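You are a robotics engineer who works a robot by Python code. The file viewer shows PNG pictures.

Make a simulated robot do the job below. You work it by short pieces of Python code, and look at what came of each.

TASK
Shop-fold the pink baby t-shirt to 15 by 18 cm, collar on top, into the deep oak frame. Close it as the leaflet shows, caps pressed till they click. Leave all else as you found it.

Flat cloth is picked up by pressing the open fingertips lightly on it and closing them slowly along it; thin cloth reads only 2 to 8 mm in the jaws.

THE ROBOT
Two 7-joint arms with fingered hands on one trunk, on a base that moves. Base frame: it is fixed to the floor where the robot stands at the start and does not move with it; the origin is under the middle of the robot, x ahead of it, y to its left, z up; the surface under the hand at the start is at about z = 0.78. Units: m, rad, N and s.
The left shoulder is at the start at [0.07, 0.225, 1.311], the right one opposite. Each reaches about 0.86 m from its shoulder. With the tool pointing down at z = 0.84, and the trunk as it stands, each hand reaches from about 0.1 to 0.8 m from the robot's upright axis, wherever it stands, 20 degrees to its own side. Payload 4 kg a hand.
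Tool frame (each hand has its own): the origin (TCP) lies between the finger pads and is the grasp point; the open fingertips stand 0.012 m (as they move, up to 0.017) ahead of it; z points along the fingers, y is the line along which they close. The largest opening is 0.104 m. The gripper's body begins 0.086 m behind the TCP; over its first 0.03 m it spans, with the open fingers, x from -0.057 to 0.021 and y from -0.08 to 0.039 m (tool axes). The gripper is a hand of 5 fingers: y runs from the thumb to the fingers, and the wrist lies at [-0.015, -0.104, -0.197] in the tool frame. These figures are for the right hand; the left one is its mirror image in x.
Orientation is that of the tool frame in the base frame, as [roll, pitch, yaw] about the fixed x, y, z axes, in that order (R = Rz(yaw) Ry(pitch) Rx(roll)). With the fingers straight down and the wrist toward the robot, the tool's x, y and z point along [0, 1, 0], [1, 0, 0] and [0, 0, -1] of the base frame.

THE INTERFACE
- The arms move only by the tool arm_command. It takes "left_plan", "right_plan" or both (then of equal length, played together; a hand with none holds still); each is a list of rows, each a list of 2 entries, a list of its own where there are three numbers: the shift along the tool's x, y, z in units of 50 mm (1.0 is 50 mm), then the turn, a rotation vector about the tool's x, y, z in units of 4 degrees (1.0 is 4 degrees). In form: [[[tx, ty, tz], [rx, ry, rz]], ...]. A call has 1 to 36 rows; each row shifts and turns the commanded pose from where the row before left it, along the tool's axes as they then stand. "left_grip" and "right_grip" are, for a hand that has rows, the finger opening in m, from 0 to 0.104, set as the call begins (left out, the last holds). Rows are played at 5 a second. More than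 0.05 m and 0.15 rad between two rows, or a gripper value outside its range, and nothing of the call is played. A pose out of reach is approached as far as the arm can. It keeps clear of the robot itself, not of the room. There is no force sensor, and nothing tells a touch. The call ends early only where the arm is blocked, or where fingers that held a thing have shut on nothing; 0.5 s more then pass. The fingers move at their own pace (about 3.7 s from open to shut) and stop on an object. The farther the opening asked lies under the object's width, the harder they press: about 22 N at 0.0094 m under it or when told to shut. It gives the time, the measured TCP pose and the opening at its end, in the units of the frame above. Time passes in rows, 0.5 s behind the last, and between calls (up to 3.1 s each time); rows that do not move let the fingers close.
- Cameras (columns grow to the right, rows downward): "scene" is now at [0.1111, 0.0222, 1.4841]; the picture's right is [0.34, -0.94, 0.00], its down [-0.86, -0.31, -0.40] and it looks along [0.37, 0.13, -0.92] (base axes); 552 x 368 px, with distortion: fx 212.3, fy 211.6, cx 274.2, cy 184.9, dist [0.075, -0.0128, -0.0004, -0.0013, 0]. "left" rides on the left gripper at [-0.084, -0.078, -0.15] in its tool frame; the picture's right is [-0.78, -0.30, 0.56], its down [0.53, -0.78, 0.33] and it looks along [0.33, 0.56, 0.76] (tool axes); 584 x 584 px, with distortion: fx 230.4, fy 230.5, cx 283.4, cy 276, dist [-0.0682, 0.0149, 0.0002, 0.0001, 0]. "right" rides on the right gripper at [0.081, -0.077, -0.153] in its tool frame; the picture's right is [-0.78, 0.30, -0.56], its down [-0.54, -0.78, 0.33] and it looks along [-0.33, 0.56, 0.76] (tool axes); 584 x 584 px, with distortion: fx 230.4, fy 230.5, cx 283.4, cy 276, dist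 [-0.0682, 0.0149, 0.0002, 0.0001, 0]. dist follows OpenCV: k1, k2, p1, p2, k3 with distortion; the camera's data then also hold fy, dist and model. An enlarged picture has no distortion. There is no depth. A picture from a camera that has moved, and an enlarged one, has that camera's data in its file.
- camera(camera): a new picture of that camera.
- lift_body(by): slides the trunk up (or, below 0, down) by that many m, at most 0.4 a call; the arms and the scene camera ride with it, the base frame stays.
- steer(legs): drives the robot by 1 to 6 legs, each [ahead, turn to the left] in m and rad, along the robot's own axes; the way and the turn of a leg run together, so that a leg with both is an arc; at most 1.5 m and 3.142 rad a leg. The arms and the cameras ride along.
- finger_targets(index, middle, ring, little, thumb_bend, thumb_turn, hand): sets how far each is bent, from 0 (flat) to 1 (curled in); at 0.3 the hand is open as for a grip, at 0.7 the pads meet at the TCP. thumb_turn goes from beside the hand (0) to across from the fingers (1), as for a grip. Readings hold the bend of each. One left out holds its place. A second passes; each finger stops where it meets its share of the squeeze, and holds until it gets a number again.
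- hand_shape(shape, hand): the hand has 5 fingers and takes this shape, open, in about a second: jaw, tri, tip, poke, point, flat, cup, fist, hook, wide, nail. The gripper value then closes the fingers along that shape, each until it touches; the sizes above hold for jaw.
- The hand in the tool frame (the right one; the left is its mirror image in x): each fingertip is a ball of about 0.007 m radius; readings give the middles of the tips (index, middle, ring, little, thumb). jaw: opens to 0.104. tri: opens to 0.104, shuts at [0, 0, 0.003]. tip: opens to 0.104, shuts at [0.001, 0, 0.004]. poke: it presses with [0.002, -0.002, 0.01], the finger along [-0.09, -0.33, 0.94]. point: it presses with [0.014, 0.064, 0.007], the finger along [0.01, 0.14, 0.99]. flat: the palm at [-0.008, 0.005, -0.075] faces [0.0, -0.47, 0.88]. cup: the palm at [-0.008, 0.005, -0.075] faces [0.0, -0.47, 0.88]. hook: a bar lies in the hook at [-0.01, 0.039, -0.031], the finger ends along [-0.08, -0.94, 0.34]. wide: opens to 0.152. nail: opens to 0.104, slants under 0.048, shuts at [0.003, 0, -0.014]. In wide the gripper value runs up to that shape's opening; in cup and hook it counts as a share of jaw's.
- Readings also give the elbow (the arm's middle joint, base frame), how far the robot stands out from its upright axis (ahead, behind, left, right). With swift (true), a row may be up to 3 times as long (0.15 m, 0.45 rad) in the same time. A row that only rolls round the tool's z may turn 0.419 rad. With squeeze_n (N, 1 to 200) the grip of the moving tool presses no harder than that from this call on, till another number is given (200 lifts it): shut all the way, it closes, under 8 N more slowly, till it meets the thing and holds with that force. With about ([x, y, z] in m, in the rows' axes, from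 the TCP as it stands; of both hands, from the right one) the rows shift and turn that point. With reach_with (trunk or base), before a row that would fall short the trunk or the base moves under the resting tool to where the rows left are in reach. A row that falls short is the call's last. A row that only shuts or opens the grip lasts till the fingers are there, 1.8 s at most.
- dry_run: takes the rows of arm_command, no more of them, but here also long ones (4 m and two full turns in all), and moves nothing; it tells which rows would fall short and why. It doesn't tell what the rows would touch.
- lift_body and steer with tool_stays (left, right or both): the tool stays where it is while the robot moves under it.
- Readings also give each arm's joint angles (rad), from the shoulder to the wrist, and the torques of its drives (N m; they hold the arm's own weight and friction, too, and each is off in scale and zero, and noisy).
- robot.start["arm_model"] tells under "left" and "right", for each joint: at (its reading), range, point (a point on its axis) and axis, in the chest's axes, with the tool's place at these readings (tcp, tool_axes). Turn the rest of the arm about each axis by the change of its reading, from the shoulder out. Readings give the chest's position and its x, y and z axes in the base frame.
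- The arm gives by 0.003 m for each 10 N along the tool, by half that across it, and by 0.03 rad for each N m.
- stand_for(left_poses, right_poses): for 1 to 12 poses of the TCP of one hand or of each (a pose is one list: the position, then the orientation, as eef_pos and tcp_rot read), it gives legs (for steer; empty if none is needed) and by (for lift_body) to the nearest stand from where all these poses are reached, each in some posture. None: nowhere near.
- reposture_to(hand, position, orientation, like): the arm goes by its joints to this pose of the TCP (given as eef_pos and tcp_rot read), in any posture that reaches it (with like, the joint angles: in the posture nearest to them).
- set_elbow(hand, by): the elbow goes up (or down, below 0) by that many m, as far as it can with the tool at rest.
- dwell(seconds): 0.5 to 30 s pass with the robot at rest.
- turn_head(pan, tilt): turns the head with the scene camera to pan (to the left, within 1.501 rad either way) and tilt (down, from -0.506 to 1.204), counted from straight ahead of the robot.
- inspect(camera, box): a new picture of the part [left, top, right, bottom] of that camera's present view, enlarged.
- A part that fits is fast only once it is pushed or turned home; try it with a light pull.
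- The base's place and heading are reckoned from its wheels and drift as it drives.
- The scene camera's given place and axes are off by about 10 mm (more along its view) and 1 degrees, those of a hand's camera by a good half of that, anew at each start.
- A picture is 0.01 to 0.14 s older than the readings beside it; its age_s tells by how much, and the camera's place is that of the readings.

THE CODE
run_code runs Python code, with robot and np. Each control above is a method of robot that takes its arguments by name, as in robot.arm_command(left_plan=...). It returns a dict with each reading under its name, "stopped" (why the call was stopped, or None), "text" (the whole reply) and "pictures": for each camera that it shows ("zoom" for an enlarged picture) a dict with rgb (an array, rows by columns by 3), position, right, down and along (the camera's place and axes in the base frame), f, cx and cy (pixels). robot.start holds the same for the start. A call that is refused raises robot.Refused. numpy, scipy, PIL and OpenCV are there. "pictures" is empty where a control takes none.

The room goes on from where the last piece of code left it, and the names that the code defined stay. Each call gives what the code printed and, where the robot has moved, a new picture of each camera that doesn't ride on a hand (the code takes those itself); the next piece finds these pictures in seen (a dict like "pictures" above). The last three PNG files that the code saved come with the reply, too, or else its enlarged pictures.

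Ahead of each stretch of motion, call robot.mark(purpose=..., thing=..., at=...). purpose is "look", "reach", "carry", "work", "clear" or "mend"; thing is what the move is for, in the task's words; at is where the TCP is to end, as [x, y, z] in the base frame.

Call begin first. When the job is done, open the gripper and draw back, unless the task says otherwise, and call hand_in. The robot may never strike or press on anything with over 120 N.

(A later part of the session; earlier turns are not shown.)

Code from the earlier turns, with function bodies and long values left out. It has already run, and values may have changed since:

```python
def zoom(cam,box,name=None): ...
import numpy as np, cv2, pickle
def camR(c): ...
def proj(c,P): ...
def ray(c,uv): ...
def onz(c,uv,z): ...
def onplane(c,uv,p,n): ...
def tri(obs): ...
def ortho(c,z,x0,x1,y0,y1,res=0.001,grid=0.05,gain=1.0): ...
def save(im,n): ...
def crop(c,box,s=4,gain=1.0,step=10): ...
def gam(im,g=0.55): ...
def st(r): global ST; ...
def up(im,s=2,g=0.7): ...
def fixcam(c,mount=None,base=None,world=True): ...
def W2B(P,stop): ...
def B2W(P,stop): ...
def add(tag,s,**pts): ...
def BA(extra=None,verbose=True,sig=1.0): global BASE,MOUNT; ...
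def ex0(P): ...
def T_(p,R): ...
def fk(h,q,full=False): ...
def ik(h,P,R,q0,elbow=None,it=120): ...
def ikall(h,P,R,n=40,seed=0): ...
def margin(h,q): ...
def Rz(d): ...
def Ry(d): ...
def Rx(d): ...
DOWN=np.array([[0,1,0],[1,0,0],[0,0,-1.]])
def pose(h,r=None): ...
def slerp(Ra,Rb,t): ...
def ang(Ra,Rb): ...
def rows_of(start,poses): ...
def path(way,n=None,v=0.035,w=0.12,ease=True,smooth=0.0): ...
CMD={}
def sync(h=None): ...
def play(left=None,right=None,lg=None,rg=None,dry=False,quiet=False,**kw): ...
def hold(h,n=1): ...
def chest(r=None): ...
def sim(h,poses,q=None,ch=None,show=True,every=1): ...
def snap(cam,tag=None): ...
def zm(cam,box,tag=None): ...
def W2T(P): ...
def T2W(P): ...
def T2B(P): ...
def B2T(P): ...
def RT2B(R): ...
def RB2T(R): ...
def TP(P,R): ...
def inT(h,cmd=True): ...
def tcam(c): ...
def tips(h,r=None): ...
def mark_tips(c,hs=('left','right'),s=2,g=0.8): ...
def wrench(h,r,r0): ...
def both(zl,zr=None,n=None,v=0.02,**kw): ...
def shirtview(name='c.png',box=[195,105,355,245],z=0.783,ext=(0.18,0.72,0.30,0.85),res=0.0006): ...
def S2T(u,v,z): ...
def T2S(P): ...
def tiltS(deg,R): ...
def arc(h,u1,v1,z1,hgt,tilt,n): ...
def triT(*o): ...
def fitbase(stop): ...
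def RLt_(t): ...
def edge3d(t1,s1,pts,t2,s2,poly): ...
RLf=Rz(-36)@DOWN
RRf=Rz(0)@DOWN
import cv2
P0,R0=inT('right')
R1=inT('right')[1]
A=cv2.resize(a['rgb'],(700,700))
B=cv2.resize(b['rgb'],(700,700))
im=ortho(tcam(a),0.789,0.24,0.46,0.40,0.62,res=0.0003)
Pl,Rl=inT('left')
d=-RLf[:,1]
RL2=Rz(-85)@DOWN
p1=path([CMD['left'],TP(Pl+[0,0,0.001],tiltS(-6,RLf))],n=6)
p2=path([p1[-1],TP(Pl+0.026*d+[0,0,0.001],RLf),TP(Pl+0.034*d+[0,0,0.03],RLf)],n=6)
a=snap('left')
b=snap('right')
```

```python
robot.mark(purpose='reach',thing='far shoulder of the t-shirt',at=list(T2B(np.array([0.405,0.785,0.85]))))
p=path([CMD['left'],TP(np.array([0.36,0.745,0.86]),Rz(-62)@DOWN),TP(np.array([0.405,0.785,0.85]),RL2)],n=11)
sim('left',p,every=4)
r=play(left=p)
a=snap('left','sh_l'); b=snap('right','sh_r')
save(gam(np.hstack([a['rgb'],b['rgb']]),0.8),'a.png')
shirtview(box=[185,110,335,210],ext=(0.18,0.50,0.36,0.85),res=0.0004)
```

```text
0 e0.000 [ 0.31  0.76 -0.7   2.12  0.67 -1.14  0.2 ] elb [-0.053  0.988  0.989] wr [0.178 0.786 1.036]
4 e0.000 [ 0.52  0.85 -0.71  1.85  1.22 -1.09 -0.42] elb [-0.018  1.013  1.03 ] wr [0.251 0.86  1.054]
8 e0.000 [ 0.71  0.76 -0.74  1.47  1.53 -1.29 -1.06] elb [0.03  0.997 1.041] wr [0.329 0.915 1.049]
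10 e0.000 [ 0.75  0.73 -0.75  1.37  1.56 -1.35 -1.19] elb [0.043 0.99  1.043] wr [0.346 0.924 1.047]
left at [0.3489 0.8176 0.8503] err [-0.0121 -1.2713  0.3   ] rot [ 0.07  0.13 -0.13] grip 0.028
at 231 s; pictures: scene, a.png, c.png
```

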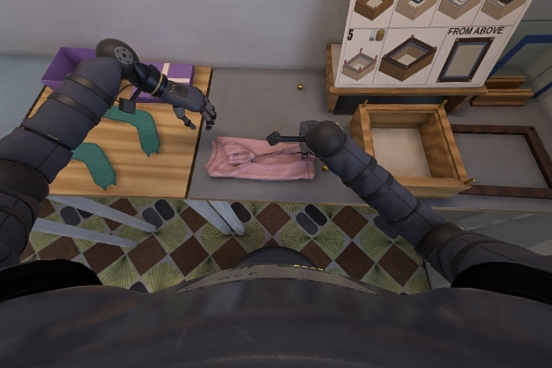

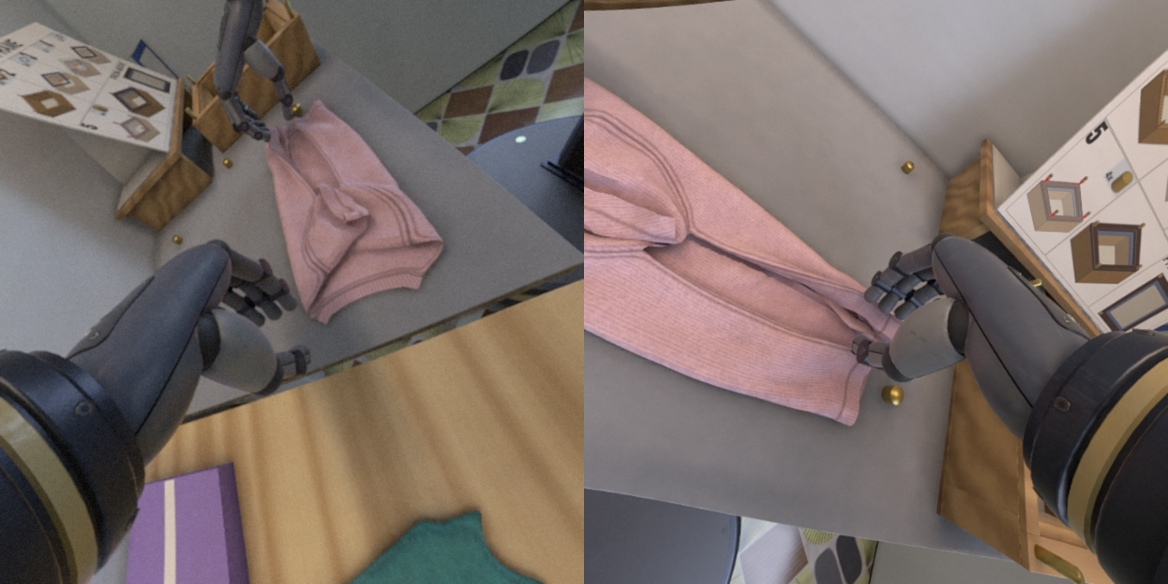

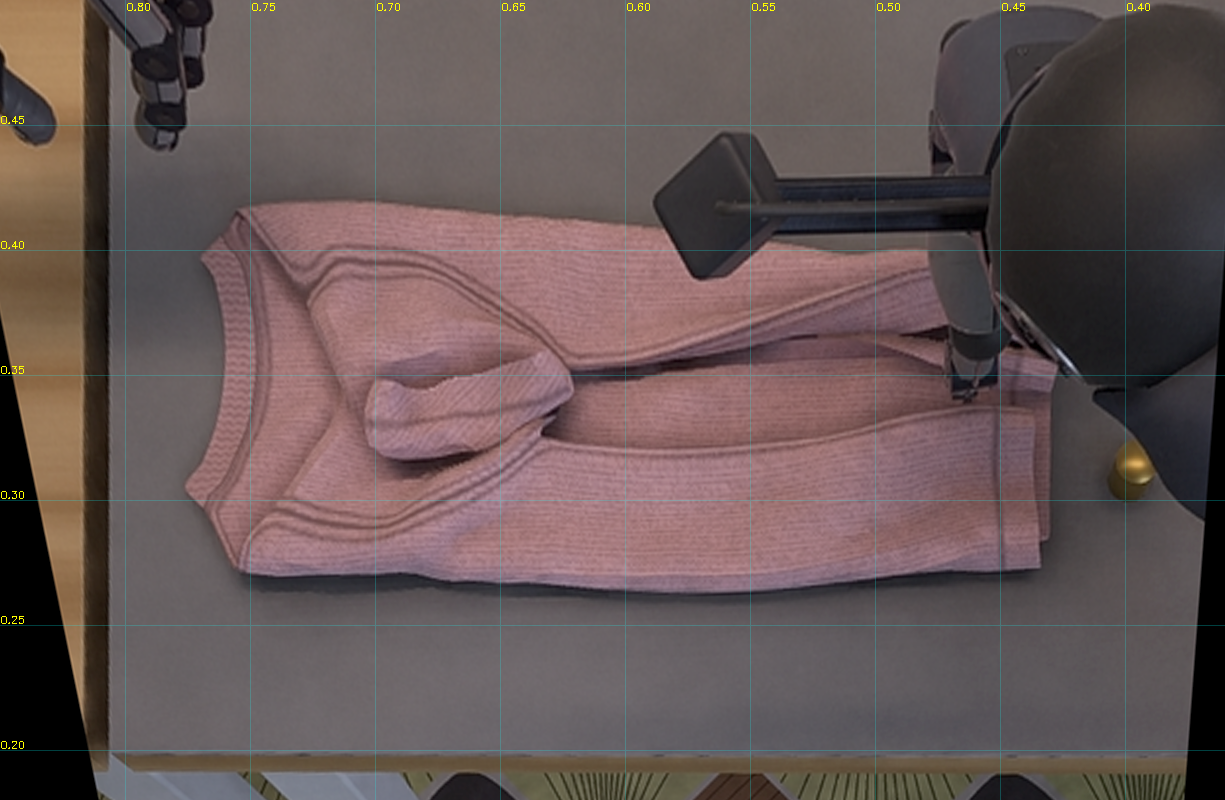

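```python
def tX(deg,R): return Rx(deg)@R   # +deg: fingers point toward +Y
RRs=Rz(88)@DOWN; RLs=Rz(-92)@DOWN
gR=np.array([0.283,0.744]); gL=np.array([0.403,0.745])
print(tX(20,DOWN)[:,2])
pr=path([CMD['right'],TP(np.array([0.31,0.60,0.86]),Rz(45)@DOWN),TP(np.r_[gR,0.825],tX(-7,RRs))],n=18)
q=sim('right',pr,every=4)
fold=[TP(np.array([gR[0]-0.006*t,gR[1]-0.32*t,0.80+0.06*np.sin(np.pi*t)]),tX(-7+22*t,RRs)) for t in np.linspace(0,1,9)]
sim('right',fold,q=q[-1],every=2)
fold=[TP(np.array([gL[0]-0.006*t,gL[1]-0.32*t,0.80+0.06*np.sin(np.pi*t)]),tX(-7+37*t,RLs)) for t in np.linspace(0,1,9)]
sim('left',fold,every=2)
for h in ['left','right']: print([j['range'] for j in robot.start['arm_model'][h]['joints']] if 'joints' in robot.start['arm_model'][h] else robot.start['arm_model'][h].keys())
```

```text
[ 0.      0.342  -0.9397]
0 e0.000 [ 0.34  0.36 -0.8   2.01  0.02 -1.54  0.85] elb [0.061 0.226 0.929] wr [0.212 0.479 1.029]
4 e0.000 [ 0.42  0.33 -0.89  2.01  0.19 -1.45  0.63] elb [0.085 0.238 0.937] wr [0.207 0.503 1.043]
8 e0.000 [ 0.54  0.27 -0.98  1.94  0.41 -1.37  0.37] elb [0.116 0.263 0.95 ] wr [0.214 0.538 1.057]
12 e0.000 [ 0.67  0.11 -1.1   1.69  0.62 -1.29  0.06] elb [0.146 0.32  0.967] wr [0.233 0.608 1.046]
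16 e0.000 [ 0.78 -0.09 -1.18  1.38  0.82 -1.25 -0.28] elb [0.161 0.388 0.993] wr [0.248 0.683 1.034]
17 e0.000 [ 0.78 -0.1  -1.18  1.35  0.84 -1.24 -0.31] elb [0.161 0.393 0.995] wr [0.249 0.689 1.034]
0 e0.000 [ 0.76 -0.11 -1.2   1.3   0.83 -1.19 -0.34] elb [0.155 0.394 0.988] wr [0.249 0.689 1.009]
2 e0.000 [ 0.71  0.17 -1.1   1.67  0.93 -1.24 -0.34] elb [0.158 0.302 0.978] wr [0.255 0.59  1.042]
4 e0.000 [ 0.64  0.43 -0.99  1.88  1.08 -1.19 -0.44] elb [0.137 0.215 0.98 ] wr [0.262 0.491 1.049]
6 e0.000 [ 0.5   0.67 -0.88  1.92  1.31 -1.05 -0.7 ] elb [0.094 0.138 0.992] wr [0.269 0.394 1.02 ]
8 e0.000 [ 0.33  0.84 -0.77  1.8   1.64 -0.94 -1.14] elb [0.049 0.09  1.008] wr [0.275 0.298 0.963]
0 e0.000 [ 0.7   0.6  -0.75  1.2   1.62 -1.34 -1.43] elb [0.054 0.957 1.016] wr [0.358 0.907 0.983]
2 e0.000 [ 0.81  0.51 -0.88  1.4   1.41 -1.35 -1.05] elb [0.088 0.934 1.027] wr [0.366 0.796 1.044]
4 e0.000 [ 0.93  0.32 -1.02  1.38  1.23 -1.41 -0.79] elb [0.134 0.877 1.039] wr [0.374 0.683 1.074]
6 e0.000 [ 1.01  0.05 -1.16  1.15  1.09 -1.43 -0.67] elb [0.166 0.79  1.052] wr [0.382 0.568 1.064]
8 e0.000 [ 1.07 -0.37 -1.26  0.56  1.01 -1.34 -0.75] elb [0.164 0.657 1.082] wr [0.39  0.452 1.023]
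dict_keys(['at', 'range', 'point', 'axis', 'slides', 'tcp', 'tool_axes'])
dict_keys(['at', 'range', 'point', 'axis', 'slides', 'tcp', 'tool_axes'])
at 231 s; pictures: none, as the robot has not moved
```

```python
print(np.round(robot.start['arm_model']['left']['range'],2))
robot.mark(purpose='reach',thing='shoulders of the t-shirt',at=list(T2B(np.r_[gR,0.822])))
pr=path([CMD['right'],TP(np.array([0.31,0.60,0.86]),Rz(45)@DOWN),TP(np.r_[gR,0.822],tX(-7,RRs))],n=20)
pl=path([CMD['left'],TP(np.r_[gL,0.822],tX(-7,RLs))],n=20)
play(left=pl,right=pr,dry=True)
r=play(left=pl,right=pr,lg=0.03,rg=0.03)
a=snap('left','sh_l'); b=snap('right','sh_r')
save(gam(np.hstack([a['rgb'],b['rgb']]),0.8),'a.png')
for h in ['left','right']: print(h,np.round([B2T(t) for t in tips(h)],4))
```

```text
[[-1.15  2.97]
 [-0.4   2.57]
 [-2.57  2.57]
 [ 0.03  2.51]
 [-2.86  2.86]
 [-2.01  2.01]
 [-3.    3.  ]]
every row is in reach
left fingertips at the last pose, as now bent (base frame): [[0.345, 0.756, 0.821], [0.362, 0.757, 0.821], [0.378, 0.757, 0.825], [0.394, 0.758, 0.837], [0.349, 0.799, 0.817]]
right fingertips at the last pose, as now bent (base frame): [[0.224, 0.789, 0.816], [0.241, 0.79, 0.816], [0.258, 0.792, 0.82], [0.272, 0.796, 0.832], [0.232, 0.747, 0.822]]
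left at [0.3504 0.7772 0.8221] err [ 0.166  -1.6432  0.1   ] rot [ 0.09 -0.04  0.1 ] grip 0.0296
right at [0.2317 0.7688 0.8217] err [ 0.9704  0.8983 -0.3   ] rot [ 0.1  -0.27  0.19] grip 0.03
left [[0.396  0.7214 0.8209]
 [0.4137 0.7205 0.8203]
 [0.4291 0.7197 0.8249]
 [0.4447 0.7194 0.8366]
 [0.4033 0.7652 0.8159]]
right [[0.2786 0.7648 0.8154]
 [0.2952 0.7655 0.8155]
 [0.3123 0.7652 0.82  ]
 [0.3282 0.7692 0.8315]
 [0.2833 0.7216 0.8209]]
at 235 s; pictures: scene, a.png
```

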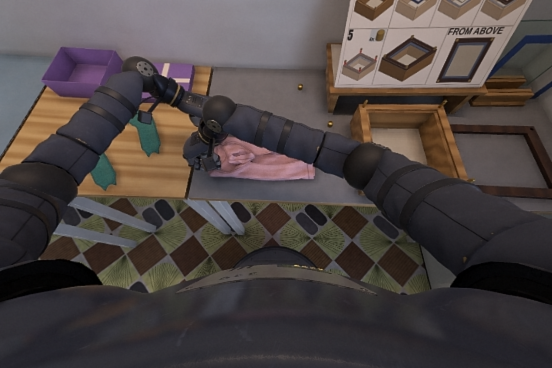

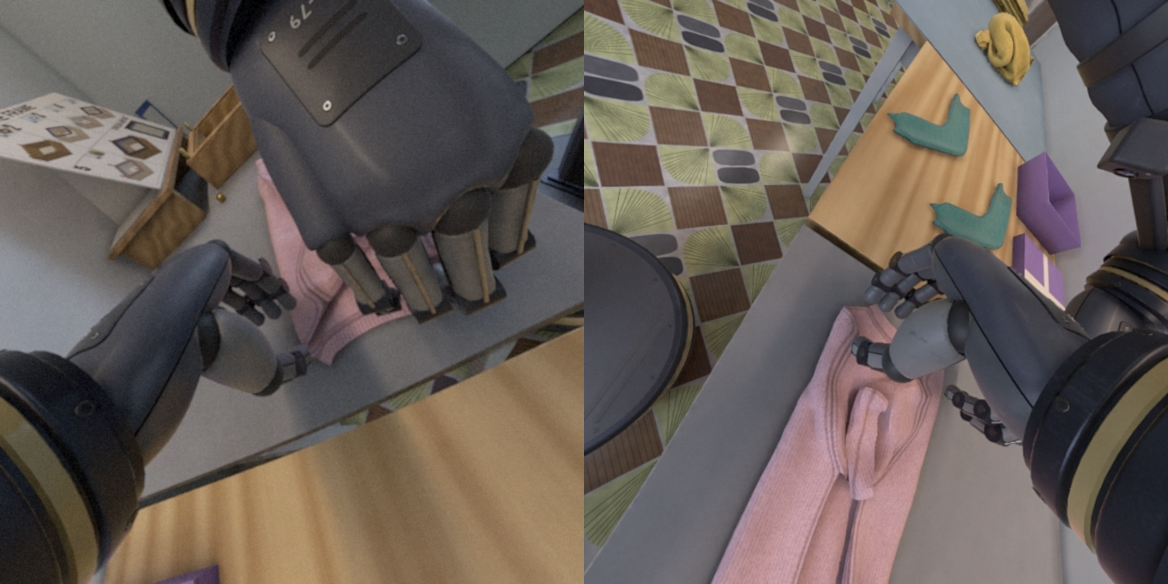

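```python
from PIL import Image, ImageDraw
def overlay(pic,pts,s=1,col='lime'):
    c=tcam(pic); im=Image.fromarray(gam(pic['rgb'],0.8)); d=ImageDraw.Draw(im)
    for P in pts:
        u,v=proj(c,np.array(P)); d.ellipse([u-4,v-4,u+4,v+4],outline=col,width=2)
    return np.array(im)
a=zm('left',[230,250,400,420],'shzl'); b=zm('right',[200,250,370,420],'shzr')
pl_=[np.r_[B2T(t)[:2],z] for t,z in zip(tips('left'),[0.789,0.789,0.782,0.78,0.783])]
pr_=[np.r_[B2T(t)[:2],z] for t,z in zip(tips('right'),[0.782,0.783,0.783,0.78,0.789])]
save(np.hstack([overlay(a,pl_),overlay(b,pr_)]),'a.png')
```

```text
at 235 s; pictures: a.png
```

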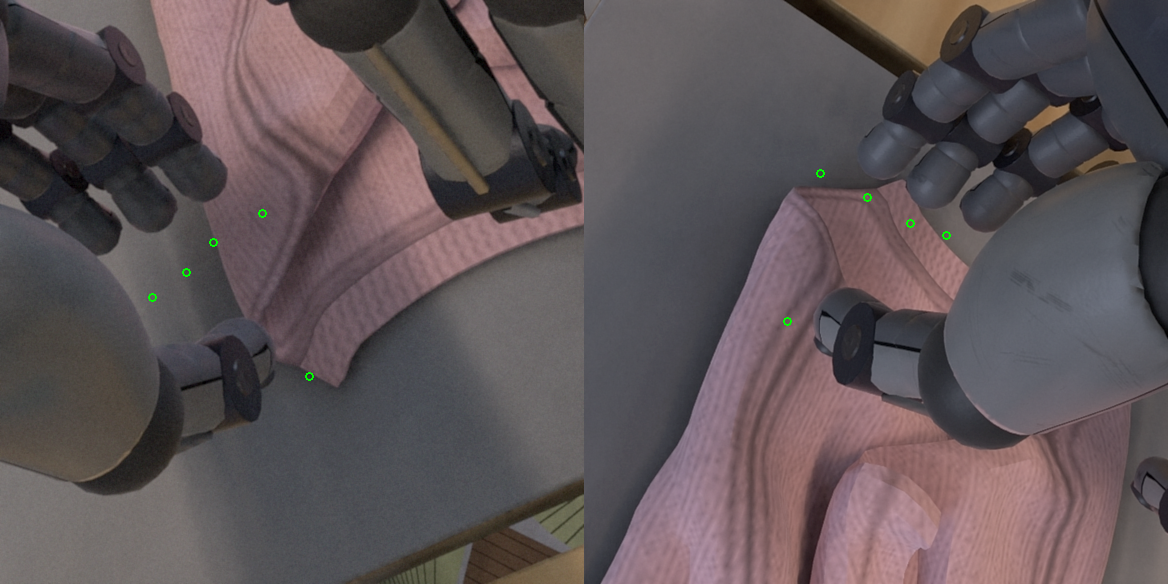

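```python
RLp=tX(-7,RLs); RRp=tX(-7,RRs)
gL=np.array([0.402,0.7455]); gR=np.array([0.282,0.7425])
def both(zl,zr,n): return play(left=path([CMD['left'],TP(np.r_[gL,zl],RLp)],n=n),right=path([CMD['right'],TP(np.r_[gR,zr],RRp)],n=n))
r0=both(0.805,0.805,3)
r1=both(0.7975,0.7975,2)
for h in ['left','right']: print(h,wrench(h,r1,r0).round(1),inT(h,False)[0].round(4),np.round([B2T(t)[2] for t in tips(h)],4))
a=zm('left',[230,250,400,420],'shzl'); b=zm('right',[200,250,370,420],'shzr')
save(gam(np.hstack([a['rgb'],b['rgb']]),0.8),'a.png')
```

```text
left at [0.3489 0.7779 0.8051] err [-0.296  -1.3586  0.1   ] rot [ 0.09 -0.04  0.1 ] grip 0.0296
right at [0.2309 0.7679 0.8049] err [ 1.0426  1.5761 -0.1   ] rot [ 0.1  -0.27  0.07] grip 0.03
left at [0.3493 0.778  0.7975] err [ 0.104  -1.2586  0.    ] rot [ 0.09 -0.04  0.1 ] grip 0.0296
right at [0.231  0.768  0.7975] err [1.1426 1.6761 0.    ] rot [ 0.1  -0.27  0.07] grip 0.03
left [ 0.5 -0.7 -0.4] [0.402  0.7442 0.7975] [0.7963 0.7957 0.8003 0.812  0.7913]
right [-0.7  0.6 -1.3] [0.2833 0.7441 0.7975] [0.7912 0.7913 0.7958 0.8073 0.7967]
at 237 s; pictures: scene, a.png
```

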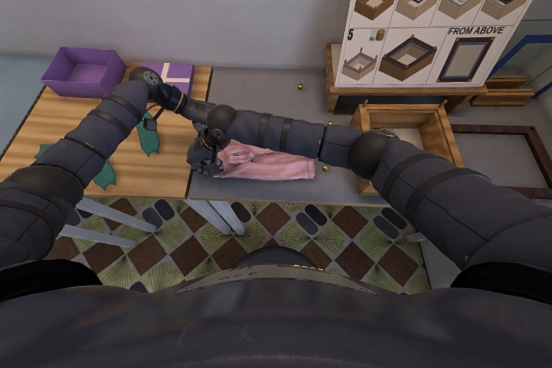

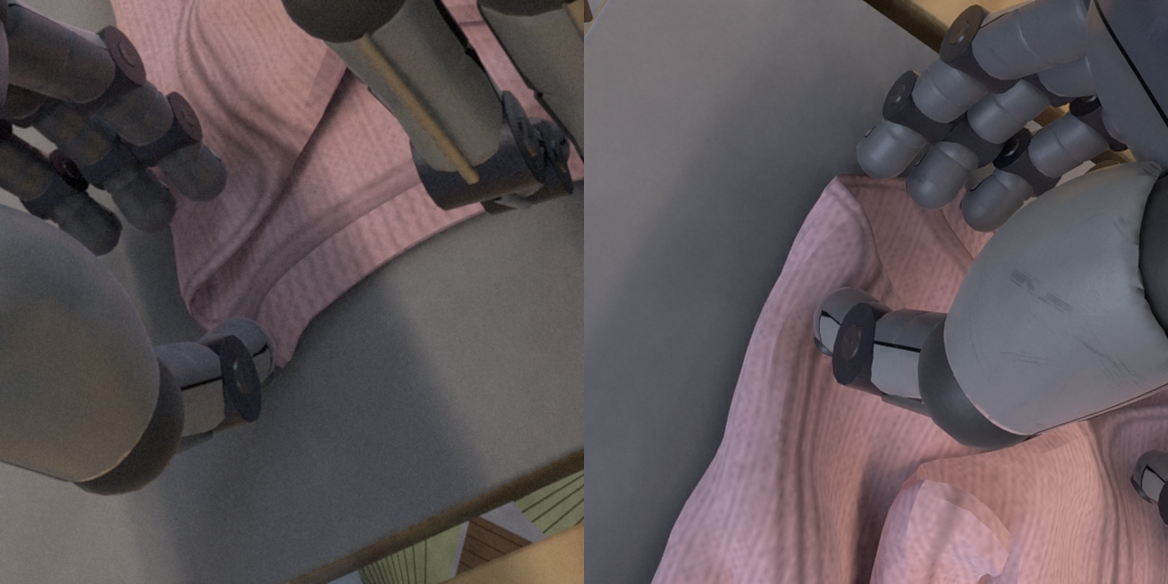

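```python
r2=both(0.7953,0.7953,1)
for h in ['left','right']: print(h,wrench(h,r2,r1).round(1),wrench(h,r2,r0).round(1),inT(h,False)[0].round(4),np.round([B2T(t)[2] for t in tips(h)],4))
```

```text
left at [0.3487 0.7775 0.7959] err [-0.496  -1.7586  0.6   ] rot [ 0.09 -0.04  0.1 ] grip 0.0296
right at [0.2312 0.7679 0.7956] err [1.3426 1.5761 0.3   ] rot [ 0.1  -0.27  0.07] grip 0.03
left [-0.4  0.7  0.5] [0.1 0.  0.1] [0.4014 0.7438 0.7959] [0.7947 0.7941 0.7987 0.8104 0.7897]
right [-0.6 -1.6  2.2] [-1.3 -1.   0.9] [0.2835 0.744  0.7956] [0.7893 0.7894 0.7939 0.8054 0.7948]
at 238 s; pictures: scene
```

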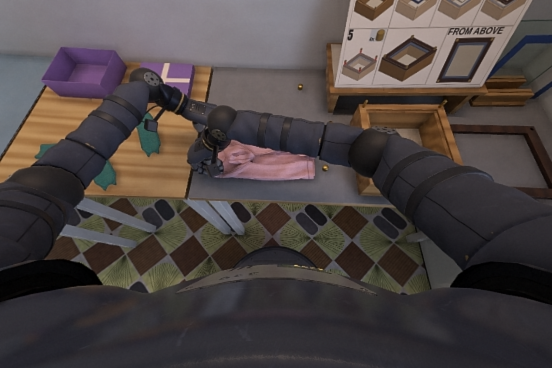

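```python
robot.mark(purpose='work',thing='pinch the shoulders of the t-shirt',at=list(T2B(np.r_[gR,0.815])))
r3=play(left=path([CMD['left'],TP(np.r_[gL,0.7947],RLp)],n=1)+[TP(np.r_[gL,0.7947],RLp)]*7,right=hold('right',8),lg=0,rg=0,squeeze_n=10)
for h in ['left','right']: print(h,wrench(h,r3,r0).round(1))
gL=gL+[0,-0.004]; gR=gR+[0,-0.004]
r4=both(0.815,0.815,3)
a=zm('left',[200,200,420,420],'shzl'); b=zm('right',[170,220,390,440],'shzr')
save(gam(np.hstack([a['rgb'],b['rgb']]),0.8),'a.png')
```

```text
left at [0.3488 0.7778 0.7957] err [-0.396  -1.4586  1.    ] rot [ 0.09 -0.04  0.1 ] grip 0.0
right at [0.2311 0.768  0.7957] err [1.2426 1.6761 0.4   ] rot [ 0.1  -0.27  0.07] grip 0.0
left [ 0.2 -0.2  0.3]
right [-0.8 -0.2 -0.3]
left at [0.3495 0.7737 0.8153] err [-0.0275 -1.5724  0.3   ] rot [ 0.09 -0.04  0.1 ] grip 0.0
right at [0.2315 0.7637 0.8152] err [1.3111 1.3623 0.2   ] rot [ 0.09 -0.15  0.07] grip 0.0
at 244 s; pictures: scene, a.png
```

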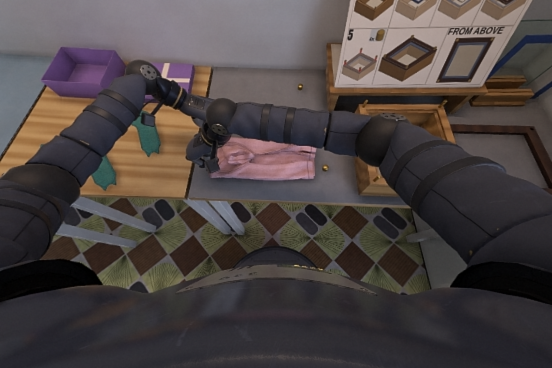

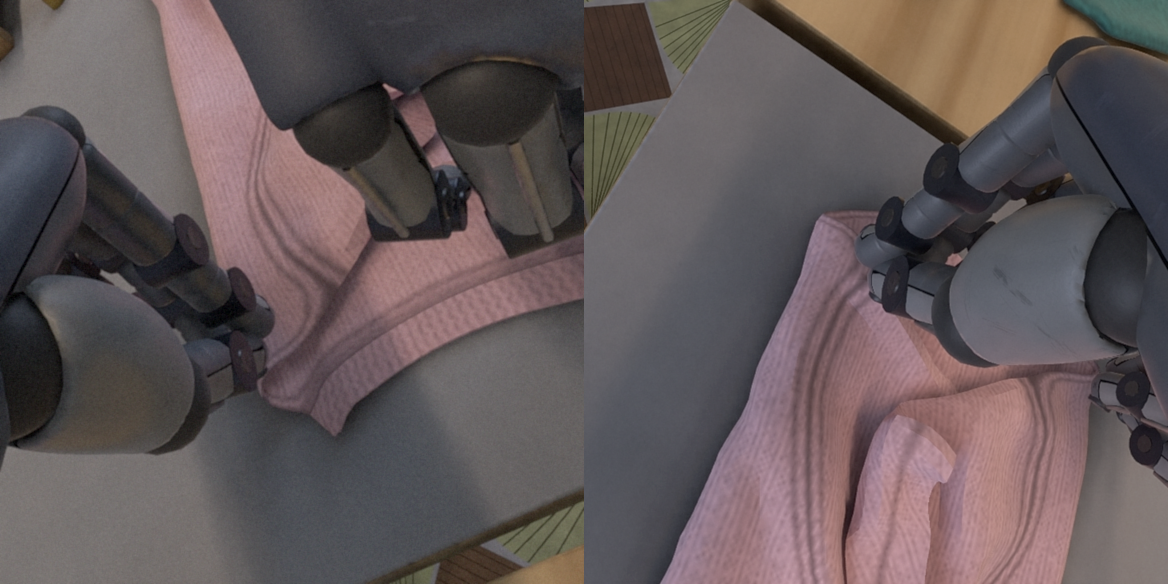

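```python
robot.mark(purpose='work',thing='fold the collar half over',at=list(T2B(np.array([0.28,0.44,0.81]))))
gL=gL+[0,-0.008]; gR=gR+[0,-0.008]
r4=both(0.84,0.84,3)
a=snap('left'); b=snap('right')
save(gam(np.hstack([a['rgb'],b['rgb']]),0.8),'b.png')
a=zm('left',[200,200,440,440],'shzl'); b=zm('right',[170,220,410,460],'shzr')
save(gam(np.hstack([a['rgb'],b['rgb']]),0.8),'a.png')
```

```text
left at [0.3498 0.7661 0.8404] err [-0.3905 -1.1999  0.4   ] rot [ 0.2  -0.03  0.04] grip 0.0
right at [0.2317 0.7553 0.8402] err [0.8481 0.9348 0.2   ] rot [ 0.21 -0.26  0.07] grip 0.0
at 250 s; pictures: scene, b.png, a.png
```

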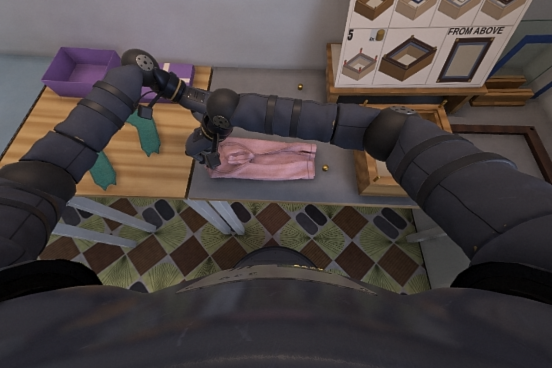

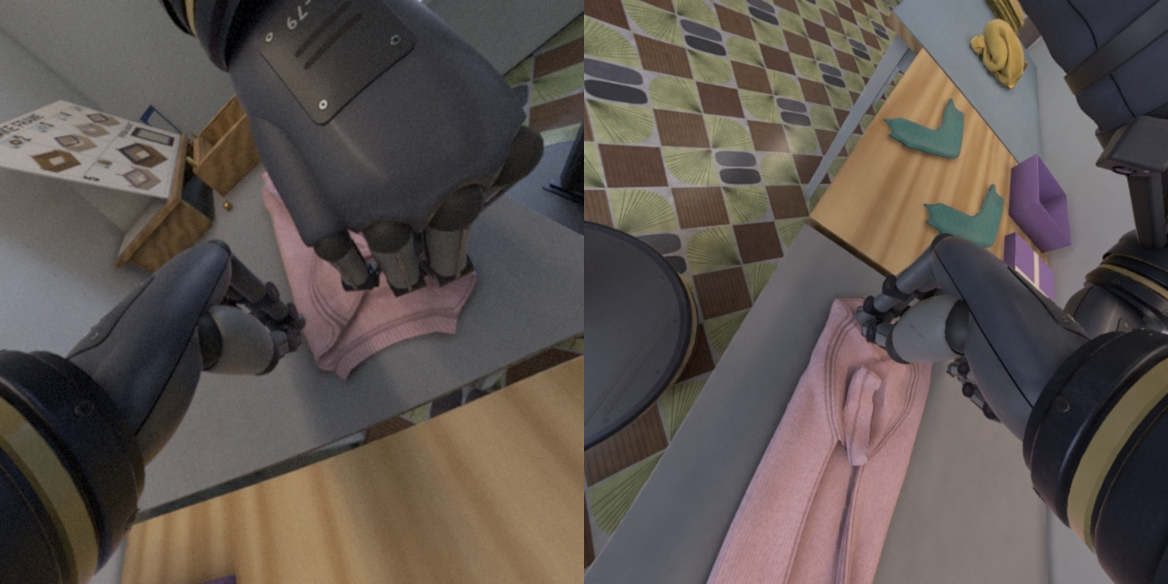

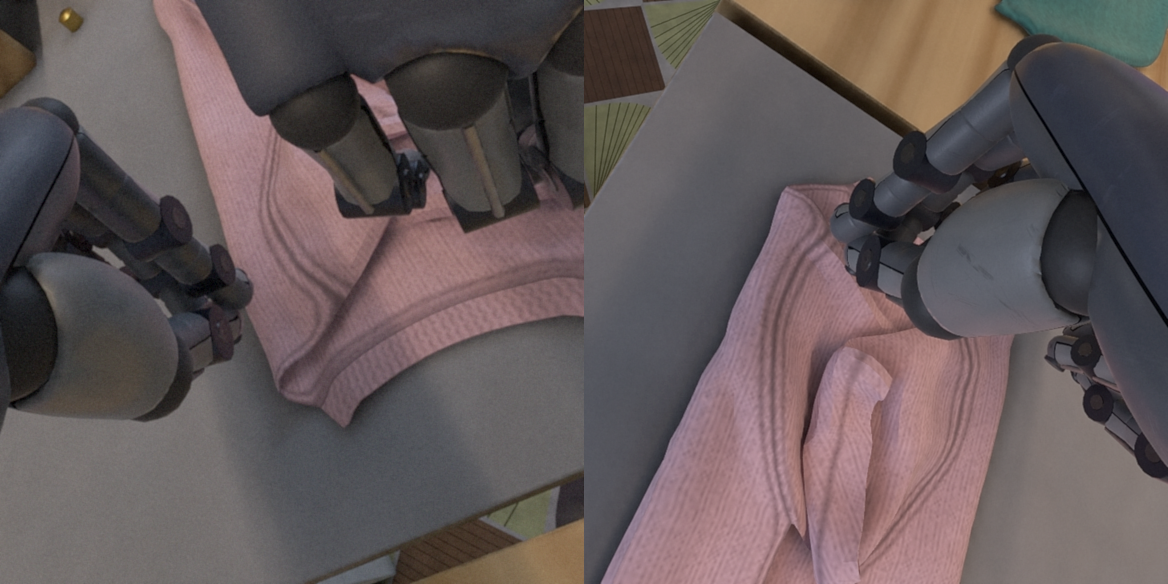

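```python
RLp=RLs.copy(); RRp=RRs.copy()
gL=np.array([0.400,0.7415]); gR=np.array([0.2825,0.7385])
robot.mark(purpose='mend',thing='pinch the shoulders of the t-shirt again',at=list(T2B(np.r_[gR,0.794])))
r0=play(left=path([CMD['left'],TP(np.r_[gL,0.803],RLp)],n=6),right=path([CMD['right'],TP(np.r_[gR,0.803],RRp)],n=6),lg=0.028,rg=0.028)
r1=both(0.7955,0.7955,2)
for h in ['left','right']: print(h,wrench(h,r1,r0).round(1),inT(h,False)[0].round(4),np.round([B2T(t)[2] for t in tips(h)],4))
a=zm('left',[230,250,400,420],'shzl'); b=zm('right',[200,250,370,420],'shzr')
save(gam(np.hstack([a['rgb'],b['rgb']]),0.8),'a.png')
```

```text
left at [0.3474 0.774  0.8031] err [-0.1343 -1.1066  0.1   ] rot [-0.09 -0.   -0.06] grip 0.0276
right at [0.2316 0.7632 0.8031] err [0.9128 0.8209 0.1   ] rot [-0.1   0.17  0.03] grip 0.0292
left at [0.3475 0.7738 0.7962] err [-0.0343 -1.3066  0.7   ] rot [-0.21 -0.01  0.05] grip 0.0276
right at [0.2315 0.7635 0.7957] err [0.8128 1.1209 0.2   ] rot [-0.1   0.11  0.03] grip 0.0292
left [-0.3  0.2  1.2] [0.3999 0.7402 0.7962] [0.7926 0.7928 0.7963 0.8081 0.7931]
right [ 0.2 -1.7  1.6] [0.2834 0.7395 0.7957] [0.7917 0.7914 0.795  0.8075 0.7928]
at 254 s; pictures: scene, a.png
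```

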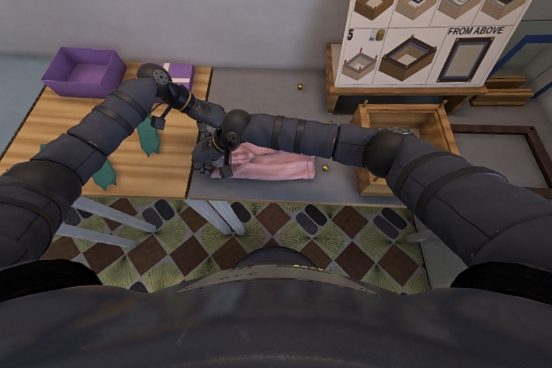

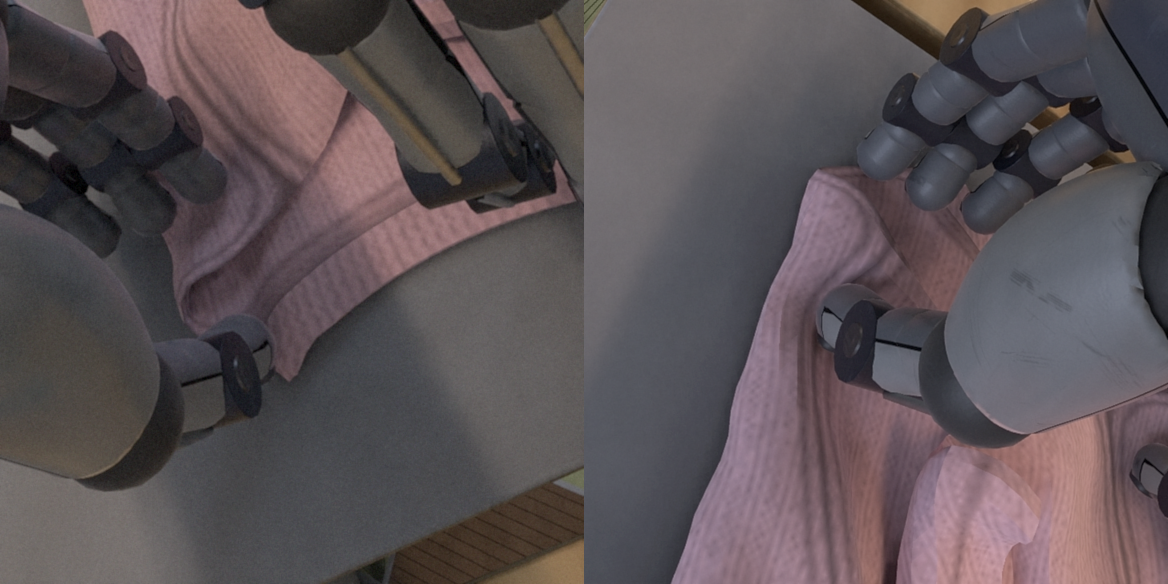

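```python
RLp=tX(-2,RLs); RRp=tX(-2,RRs)
r2=both(0.7925,0.7932,2)
for h in ['left','right']: print(h,wrench(h,r2,r1).round(1),wrench(h,r2,r0).round(1),inT(h,False)[0].round(4),np.round([B2T(t)[2] for t in tips(h)],4))
a=zm('left',[230,250,400,420],'shzl'); b=zm('right',[200,250,370,420],'shzr')
save(gam(np.hstack([a['rgb'],b['rgb']]),0.8),'a.png')
```

```text
left at [0.3473 0.7736 0.7945] err [-0.2343 -1.5066  2.    ] rot [-0.21 -0.11 -0.06] grip 0.029
right at [0.231  0.7639 0.7945] err [0.3128 1.5209 1.3   ] rot [0.19 0.08 0.03] grip 0.0264
left [ 1.1 -1.2  0.2] [ 0.7 -0.9  1.4] [0.3996 0.74   0.7945] [0.7919 0.7914 0.7954 0.8074 0.7906]
right [-0.1  1.3  0.7] [ 0.  -0.3  2.2] [0.2829 0.74   0.7945] [0.7898 0.7896 0.7932 0.8057 0.7915]
at 255 s; pictures: scene, a.png
```

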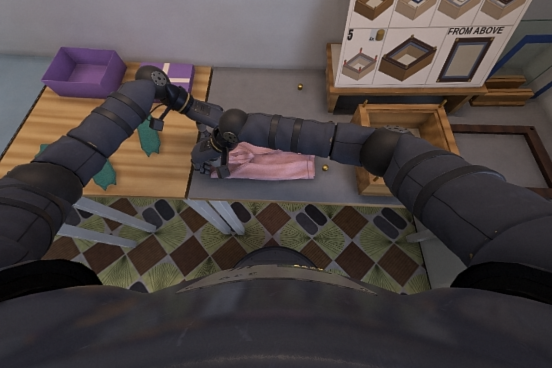

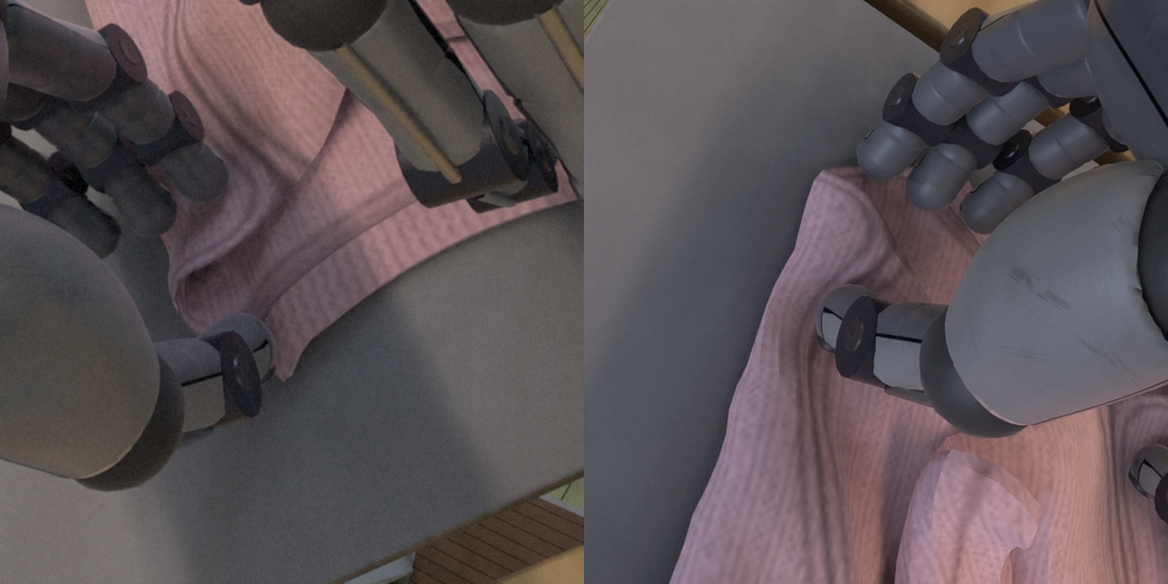

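```python
r2=both(0.7912,0.7924,1)
for h in ['left','right']: print(h,wrench(h,r2,r0).round(1),inT(h,False)[0].round(4),np.round([B2T(t)[2] for t in tips(h)],4))
r3=play(left=hold('left',8),right=hold('right',8),lg=0,rg=0,squeeze_n=10)
for h in ['left','right']: print(h,wrench(h,r3,r0).round(1))
a=zm('left',[230,250,400,420],'shzl'); b=zm('right',[200,250,370,420],'shzr')
save(gam(np.hstack([a['rgb'],b['rgb']]),0.8),'a.png')
```

```text
left at [0.3472 0.7736 0.7939] err [-0.3343 -1.5066  2.7   ] rot [-0.2  -0.23 -0.06] grip 0.0284
right at [0.2307 0.7638 0.7938] err [0.0128 1.4209 1.4   ] rot [0.19 0.08 0.03] grip 0.0292
left [ 0.4 -0.2  4. ] [0.3995 0.74   0.7939] [0.7908 0.7908 0.7949 0.8068 0.79  ]
right [ 0.  -1.4  3.3] [0.2826 0.7399 0.7938] [0.7891 0.7889 0.7925 0.805  0.792 ]
left at [0.3473 0.7723 0.7954] err [-0.2343 -2.8066  4.2   ] rot [-0.2  -0.23 -0.06] grip 0.0
right at [0.2306 0.7638 0.795 ] err [-0.0872  1.4209  2.6   ] rot [ 0.31 -0.03  0.03] grip 0.0
left [ 0.3 -1.9  5.9]
right [ 0.1 -1.4  5.2]
at 258 s; pictures: scene, a.png
```

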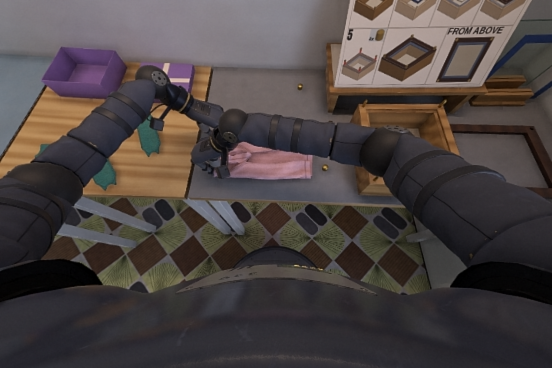

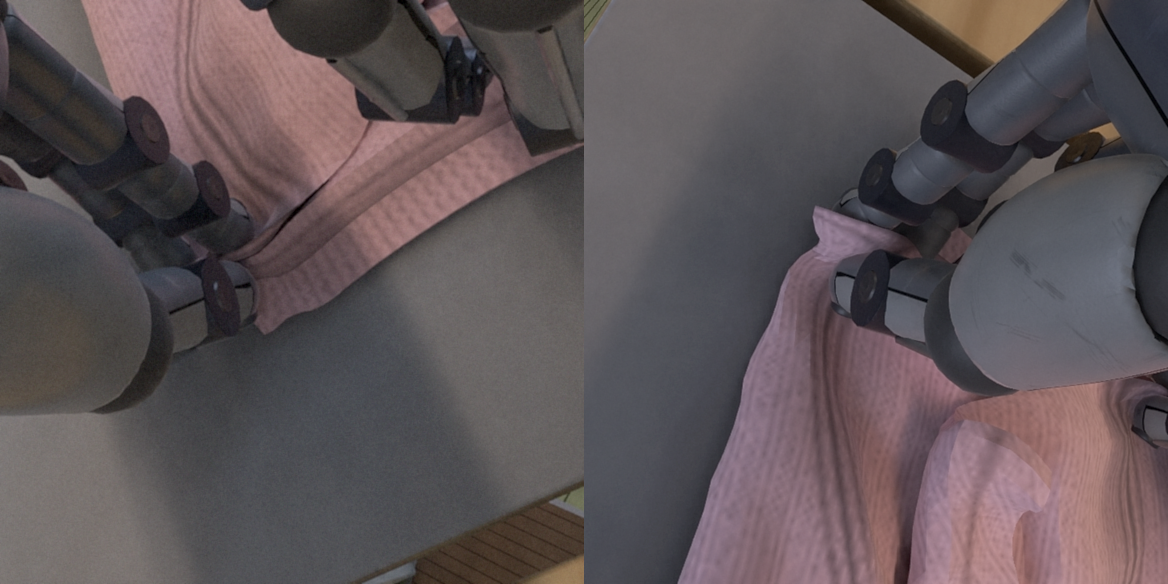

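```python
robot.mark(purpose='work',thing='fold the collar half over',at=list(T2B(np.array([0.28,0.44,0.81]))))
gL=gL+[0,-0.002]; gR=gR+[0,-0.002]
r4=both(0.825,0.825,4)
for h in ['left','right']: print(h,wrench(h,r4,r0).round(1))
a=zm('left',[200,200,440,440],'shzl'); b=zm('right',[170,220,410,460],'shzr')
save(gam(np.hstack([a['rgb'],b['rgb']]),0.8),'a.png')
```

```text
left at [0.3472 0.7717 0.8251] err [-0.5001 -1.4135  0.1   ] rot [ 0.02 -0.04  0.05] grip 0.0
right at [0.2315 0.761  0.8247] err [ 0.6471  0.614  -0.3   ] rot [0.3  0.08 0.03] grip 0.0
left [-0.5 -0.3 -1. ]
right [ 0.  -1.3  0.9]
at 260 s; pictures: scene, a.png
```

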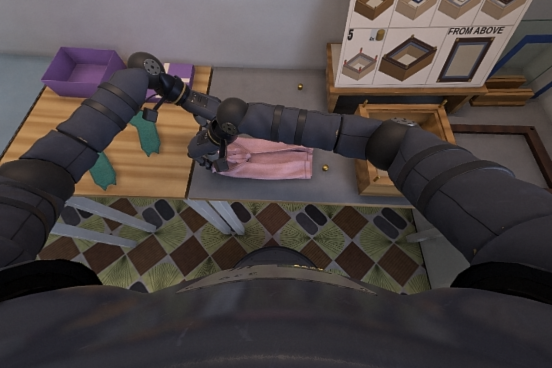

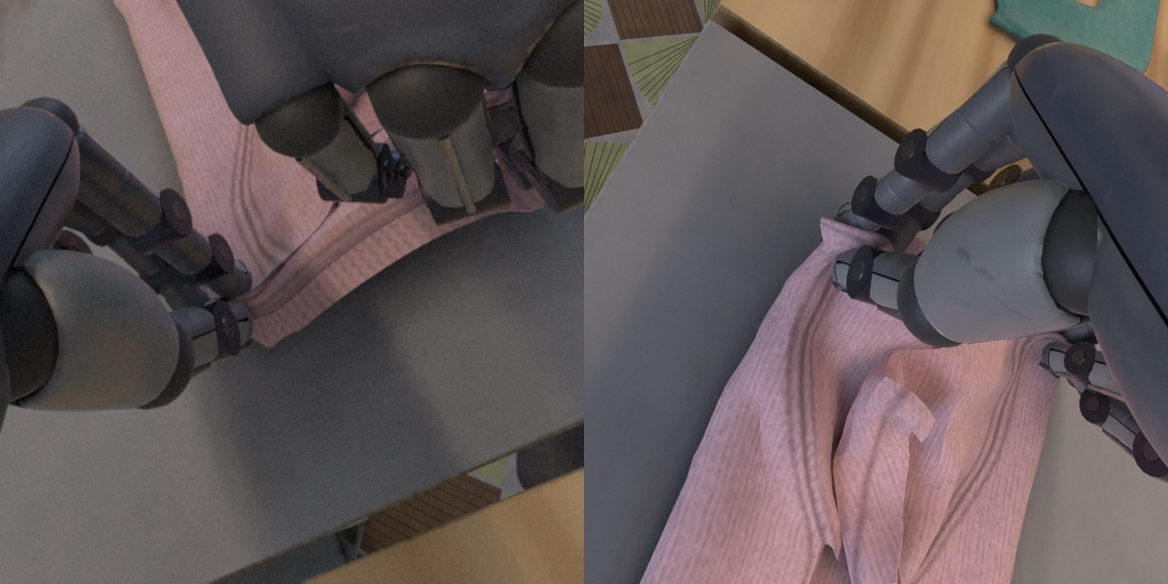

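```python
prof=[(0,0.825),(0.035,0.863),(0.095,0.888),(0.175,0.885),(0.245,0.86),(0.295,0.825)]
def foldway(h,g,R0,tilt,dx,y1):
    way=[CMD[h]]
    for dy,z in prof[1:]:
        t=dy/0.295
        way.append(TP(np.array([g[0]+dx*t,g[1]+(y1-g[1])*t,z]),tX(-2+(tilt+2)*t,R0)))
    return path(way,n=22,smooth=0.0)
FL=foldway('left',gL,RLs,28,-0.007,0.445); FR=foldway('right',gR,RRs,15,-0.009,0.443)
play(left=FL,right=FR,dry=True)
_=sim('left',FL,every=7); _=sim('right',FR,every=7)
```

```text
every row is in reach
left fingertips at the last pose, as now bent (base frame): [[0.357, 0.475, 0.819], [0.375, 0.476, 0.819], [0.392, 0.479, 0.825], [0.408, 0.473, 0.835], [0.363, 0.487, 0.826]]
right fingertips at the last pose, as now bent (base frame): [[0.241, 0.471, 0.821], [0.258, 0.473, 0.82], [0.275, 0.47, 0.824], [0.29, 0.469, 0.836], [0.248, 0.458, 0.818]]
0 e0.000 [ 0.75  0.62 -0.79  1.34  1.53 -1.37 -1.25] elb [0.059 0.964 1.027] wr [0.358 0.879 1.024]
7 e0.000 [ 0.91  0.47 -0.92  1.48  1.34 -1.45 -0.86] elb [0.111 0.923 1.044] wr [0.366 0.753 1.098]
14 e0.000 [ 1.02  0.13 -1.11  1.29  1.13 -1.49 -0.65] elb [0.163 0.819 1.056] wr [0.376 0.596 1.093]
21 e0.000 [ 1.06 -0.21 -1.24  0.84  1.02 -1.42 -0.66] elb [0.172 0.705 1.07 ] wr [0.384 0.48  1.048]
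0 e0.000 [ 0.99  0.05 -1.46  1.45  1.08 -0.96 -0.16] elb [0.208 0.351 1.041] wr [0.251 0.658 1.03 ]
7 e0.000 [ 1.01  0.38 -1.37  1.82  1.17 -0.97 -0.17] elb [0.21  0.241 1.056] wr [0.257 0.548 1.078]
14 e0.000 [ 0.88  0.76 -1.3   1.97  1.41 -0.8  -0.51] elb [0.153 0.124 1.064] wr [0.265 0.414 1.048]
21 e0.000 [ 0.7   0.97 -1.23  1.88  1.78 -0.7  -1.05] elb [0.097 0.071 1.069] wr [0.27  0.316 0.988]
at 260 s; pictures: scene
```

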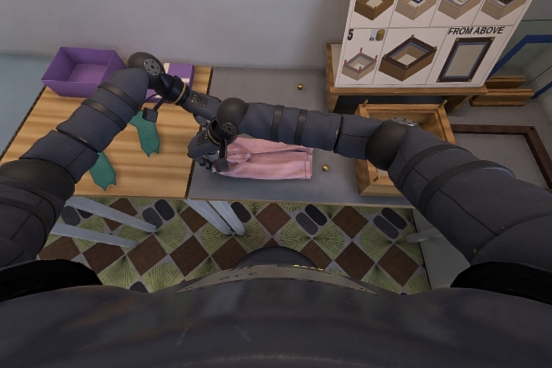

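```python
r=play(left=FL,right=FR)
a=snap('left','hf_l'); b=snap('right','hf_r')
save(gam(np.hstack([a['rgb'],b['rgb']]),0.8),'a.png')
shirtview(box=[200,100,350,200],ext=(0.18,0.50,0.33,0.75),res=0.0004)
```

```text
left at [0.3642 0.4772 0.826 ] err [-0.9308 -1.8465  1.    ] rot [-0.29  0.14  0.05] grip 0.0
right at [0.2474 0.4676 0.8252] err [1.1924 0.4502 0.2   ] rot [-0.   -0.06  0.02] grip 0.0
at 265 s; pictures: scene, a.png, c.png
```

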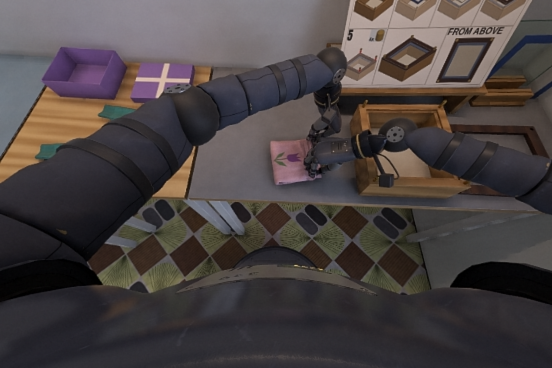

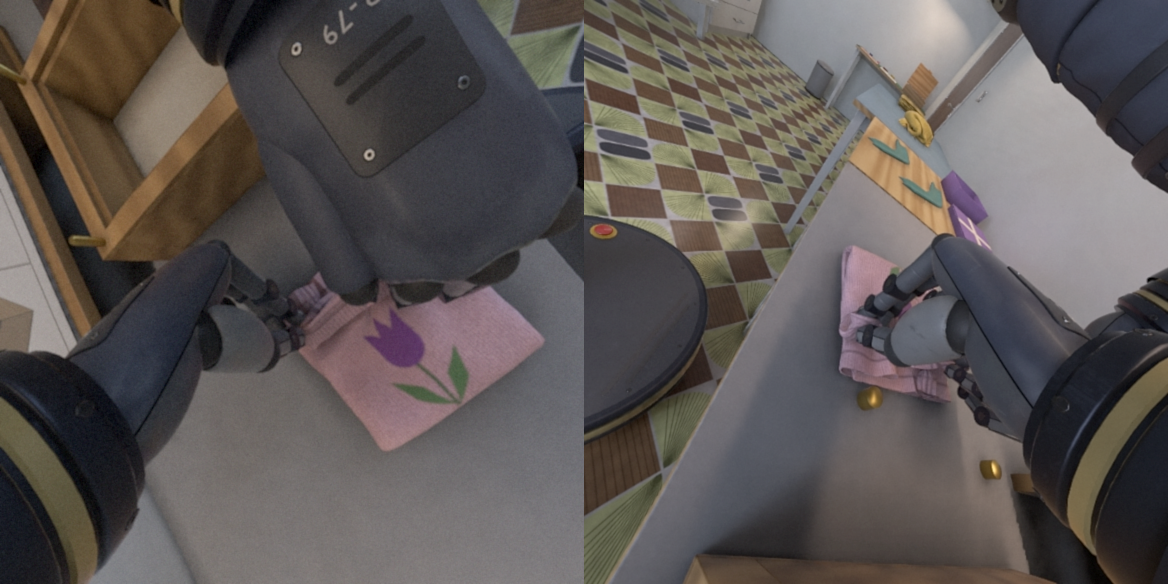

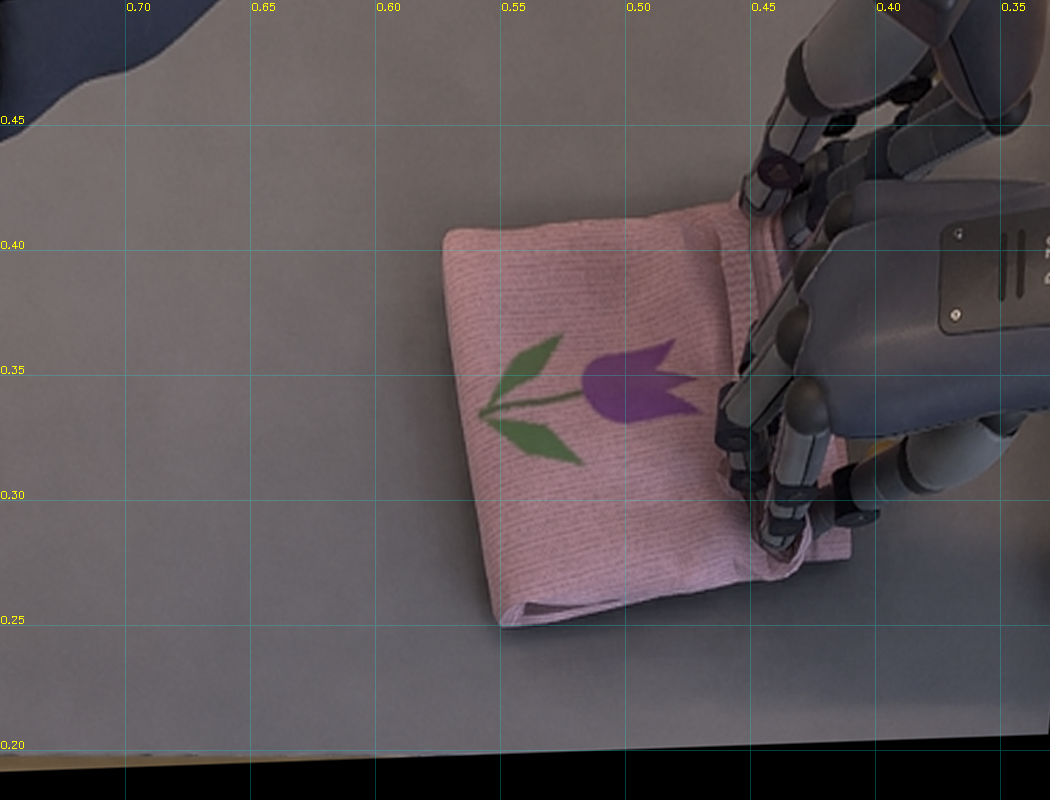

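```python
a=zm('left',[280,240,560,520],'hfzl'); b=zm('right',[220,230,420,430],'hfzr'); c=zm('scene',[262,125,337,190],'hfzs')
save(gam(np.hstack([a['rgb'],b['rgb']]),0.8),'a.png'); save(gam(up(c['rgb'],2,0),0.8) if False else gam(cv2.resize(c['rgb'],None,fx=2,fy=2),0.8),'b.png'); print(c['rgb'].shape)
```

```text
(372, 552, 3)
at 265 s; pictures: a.png, b.png
```

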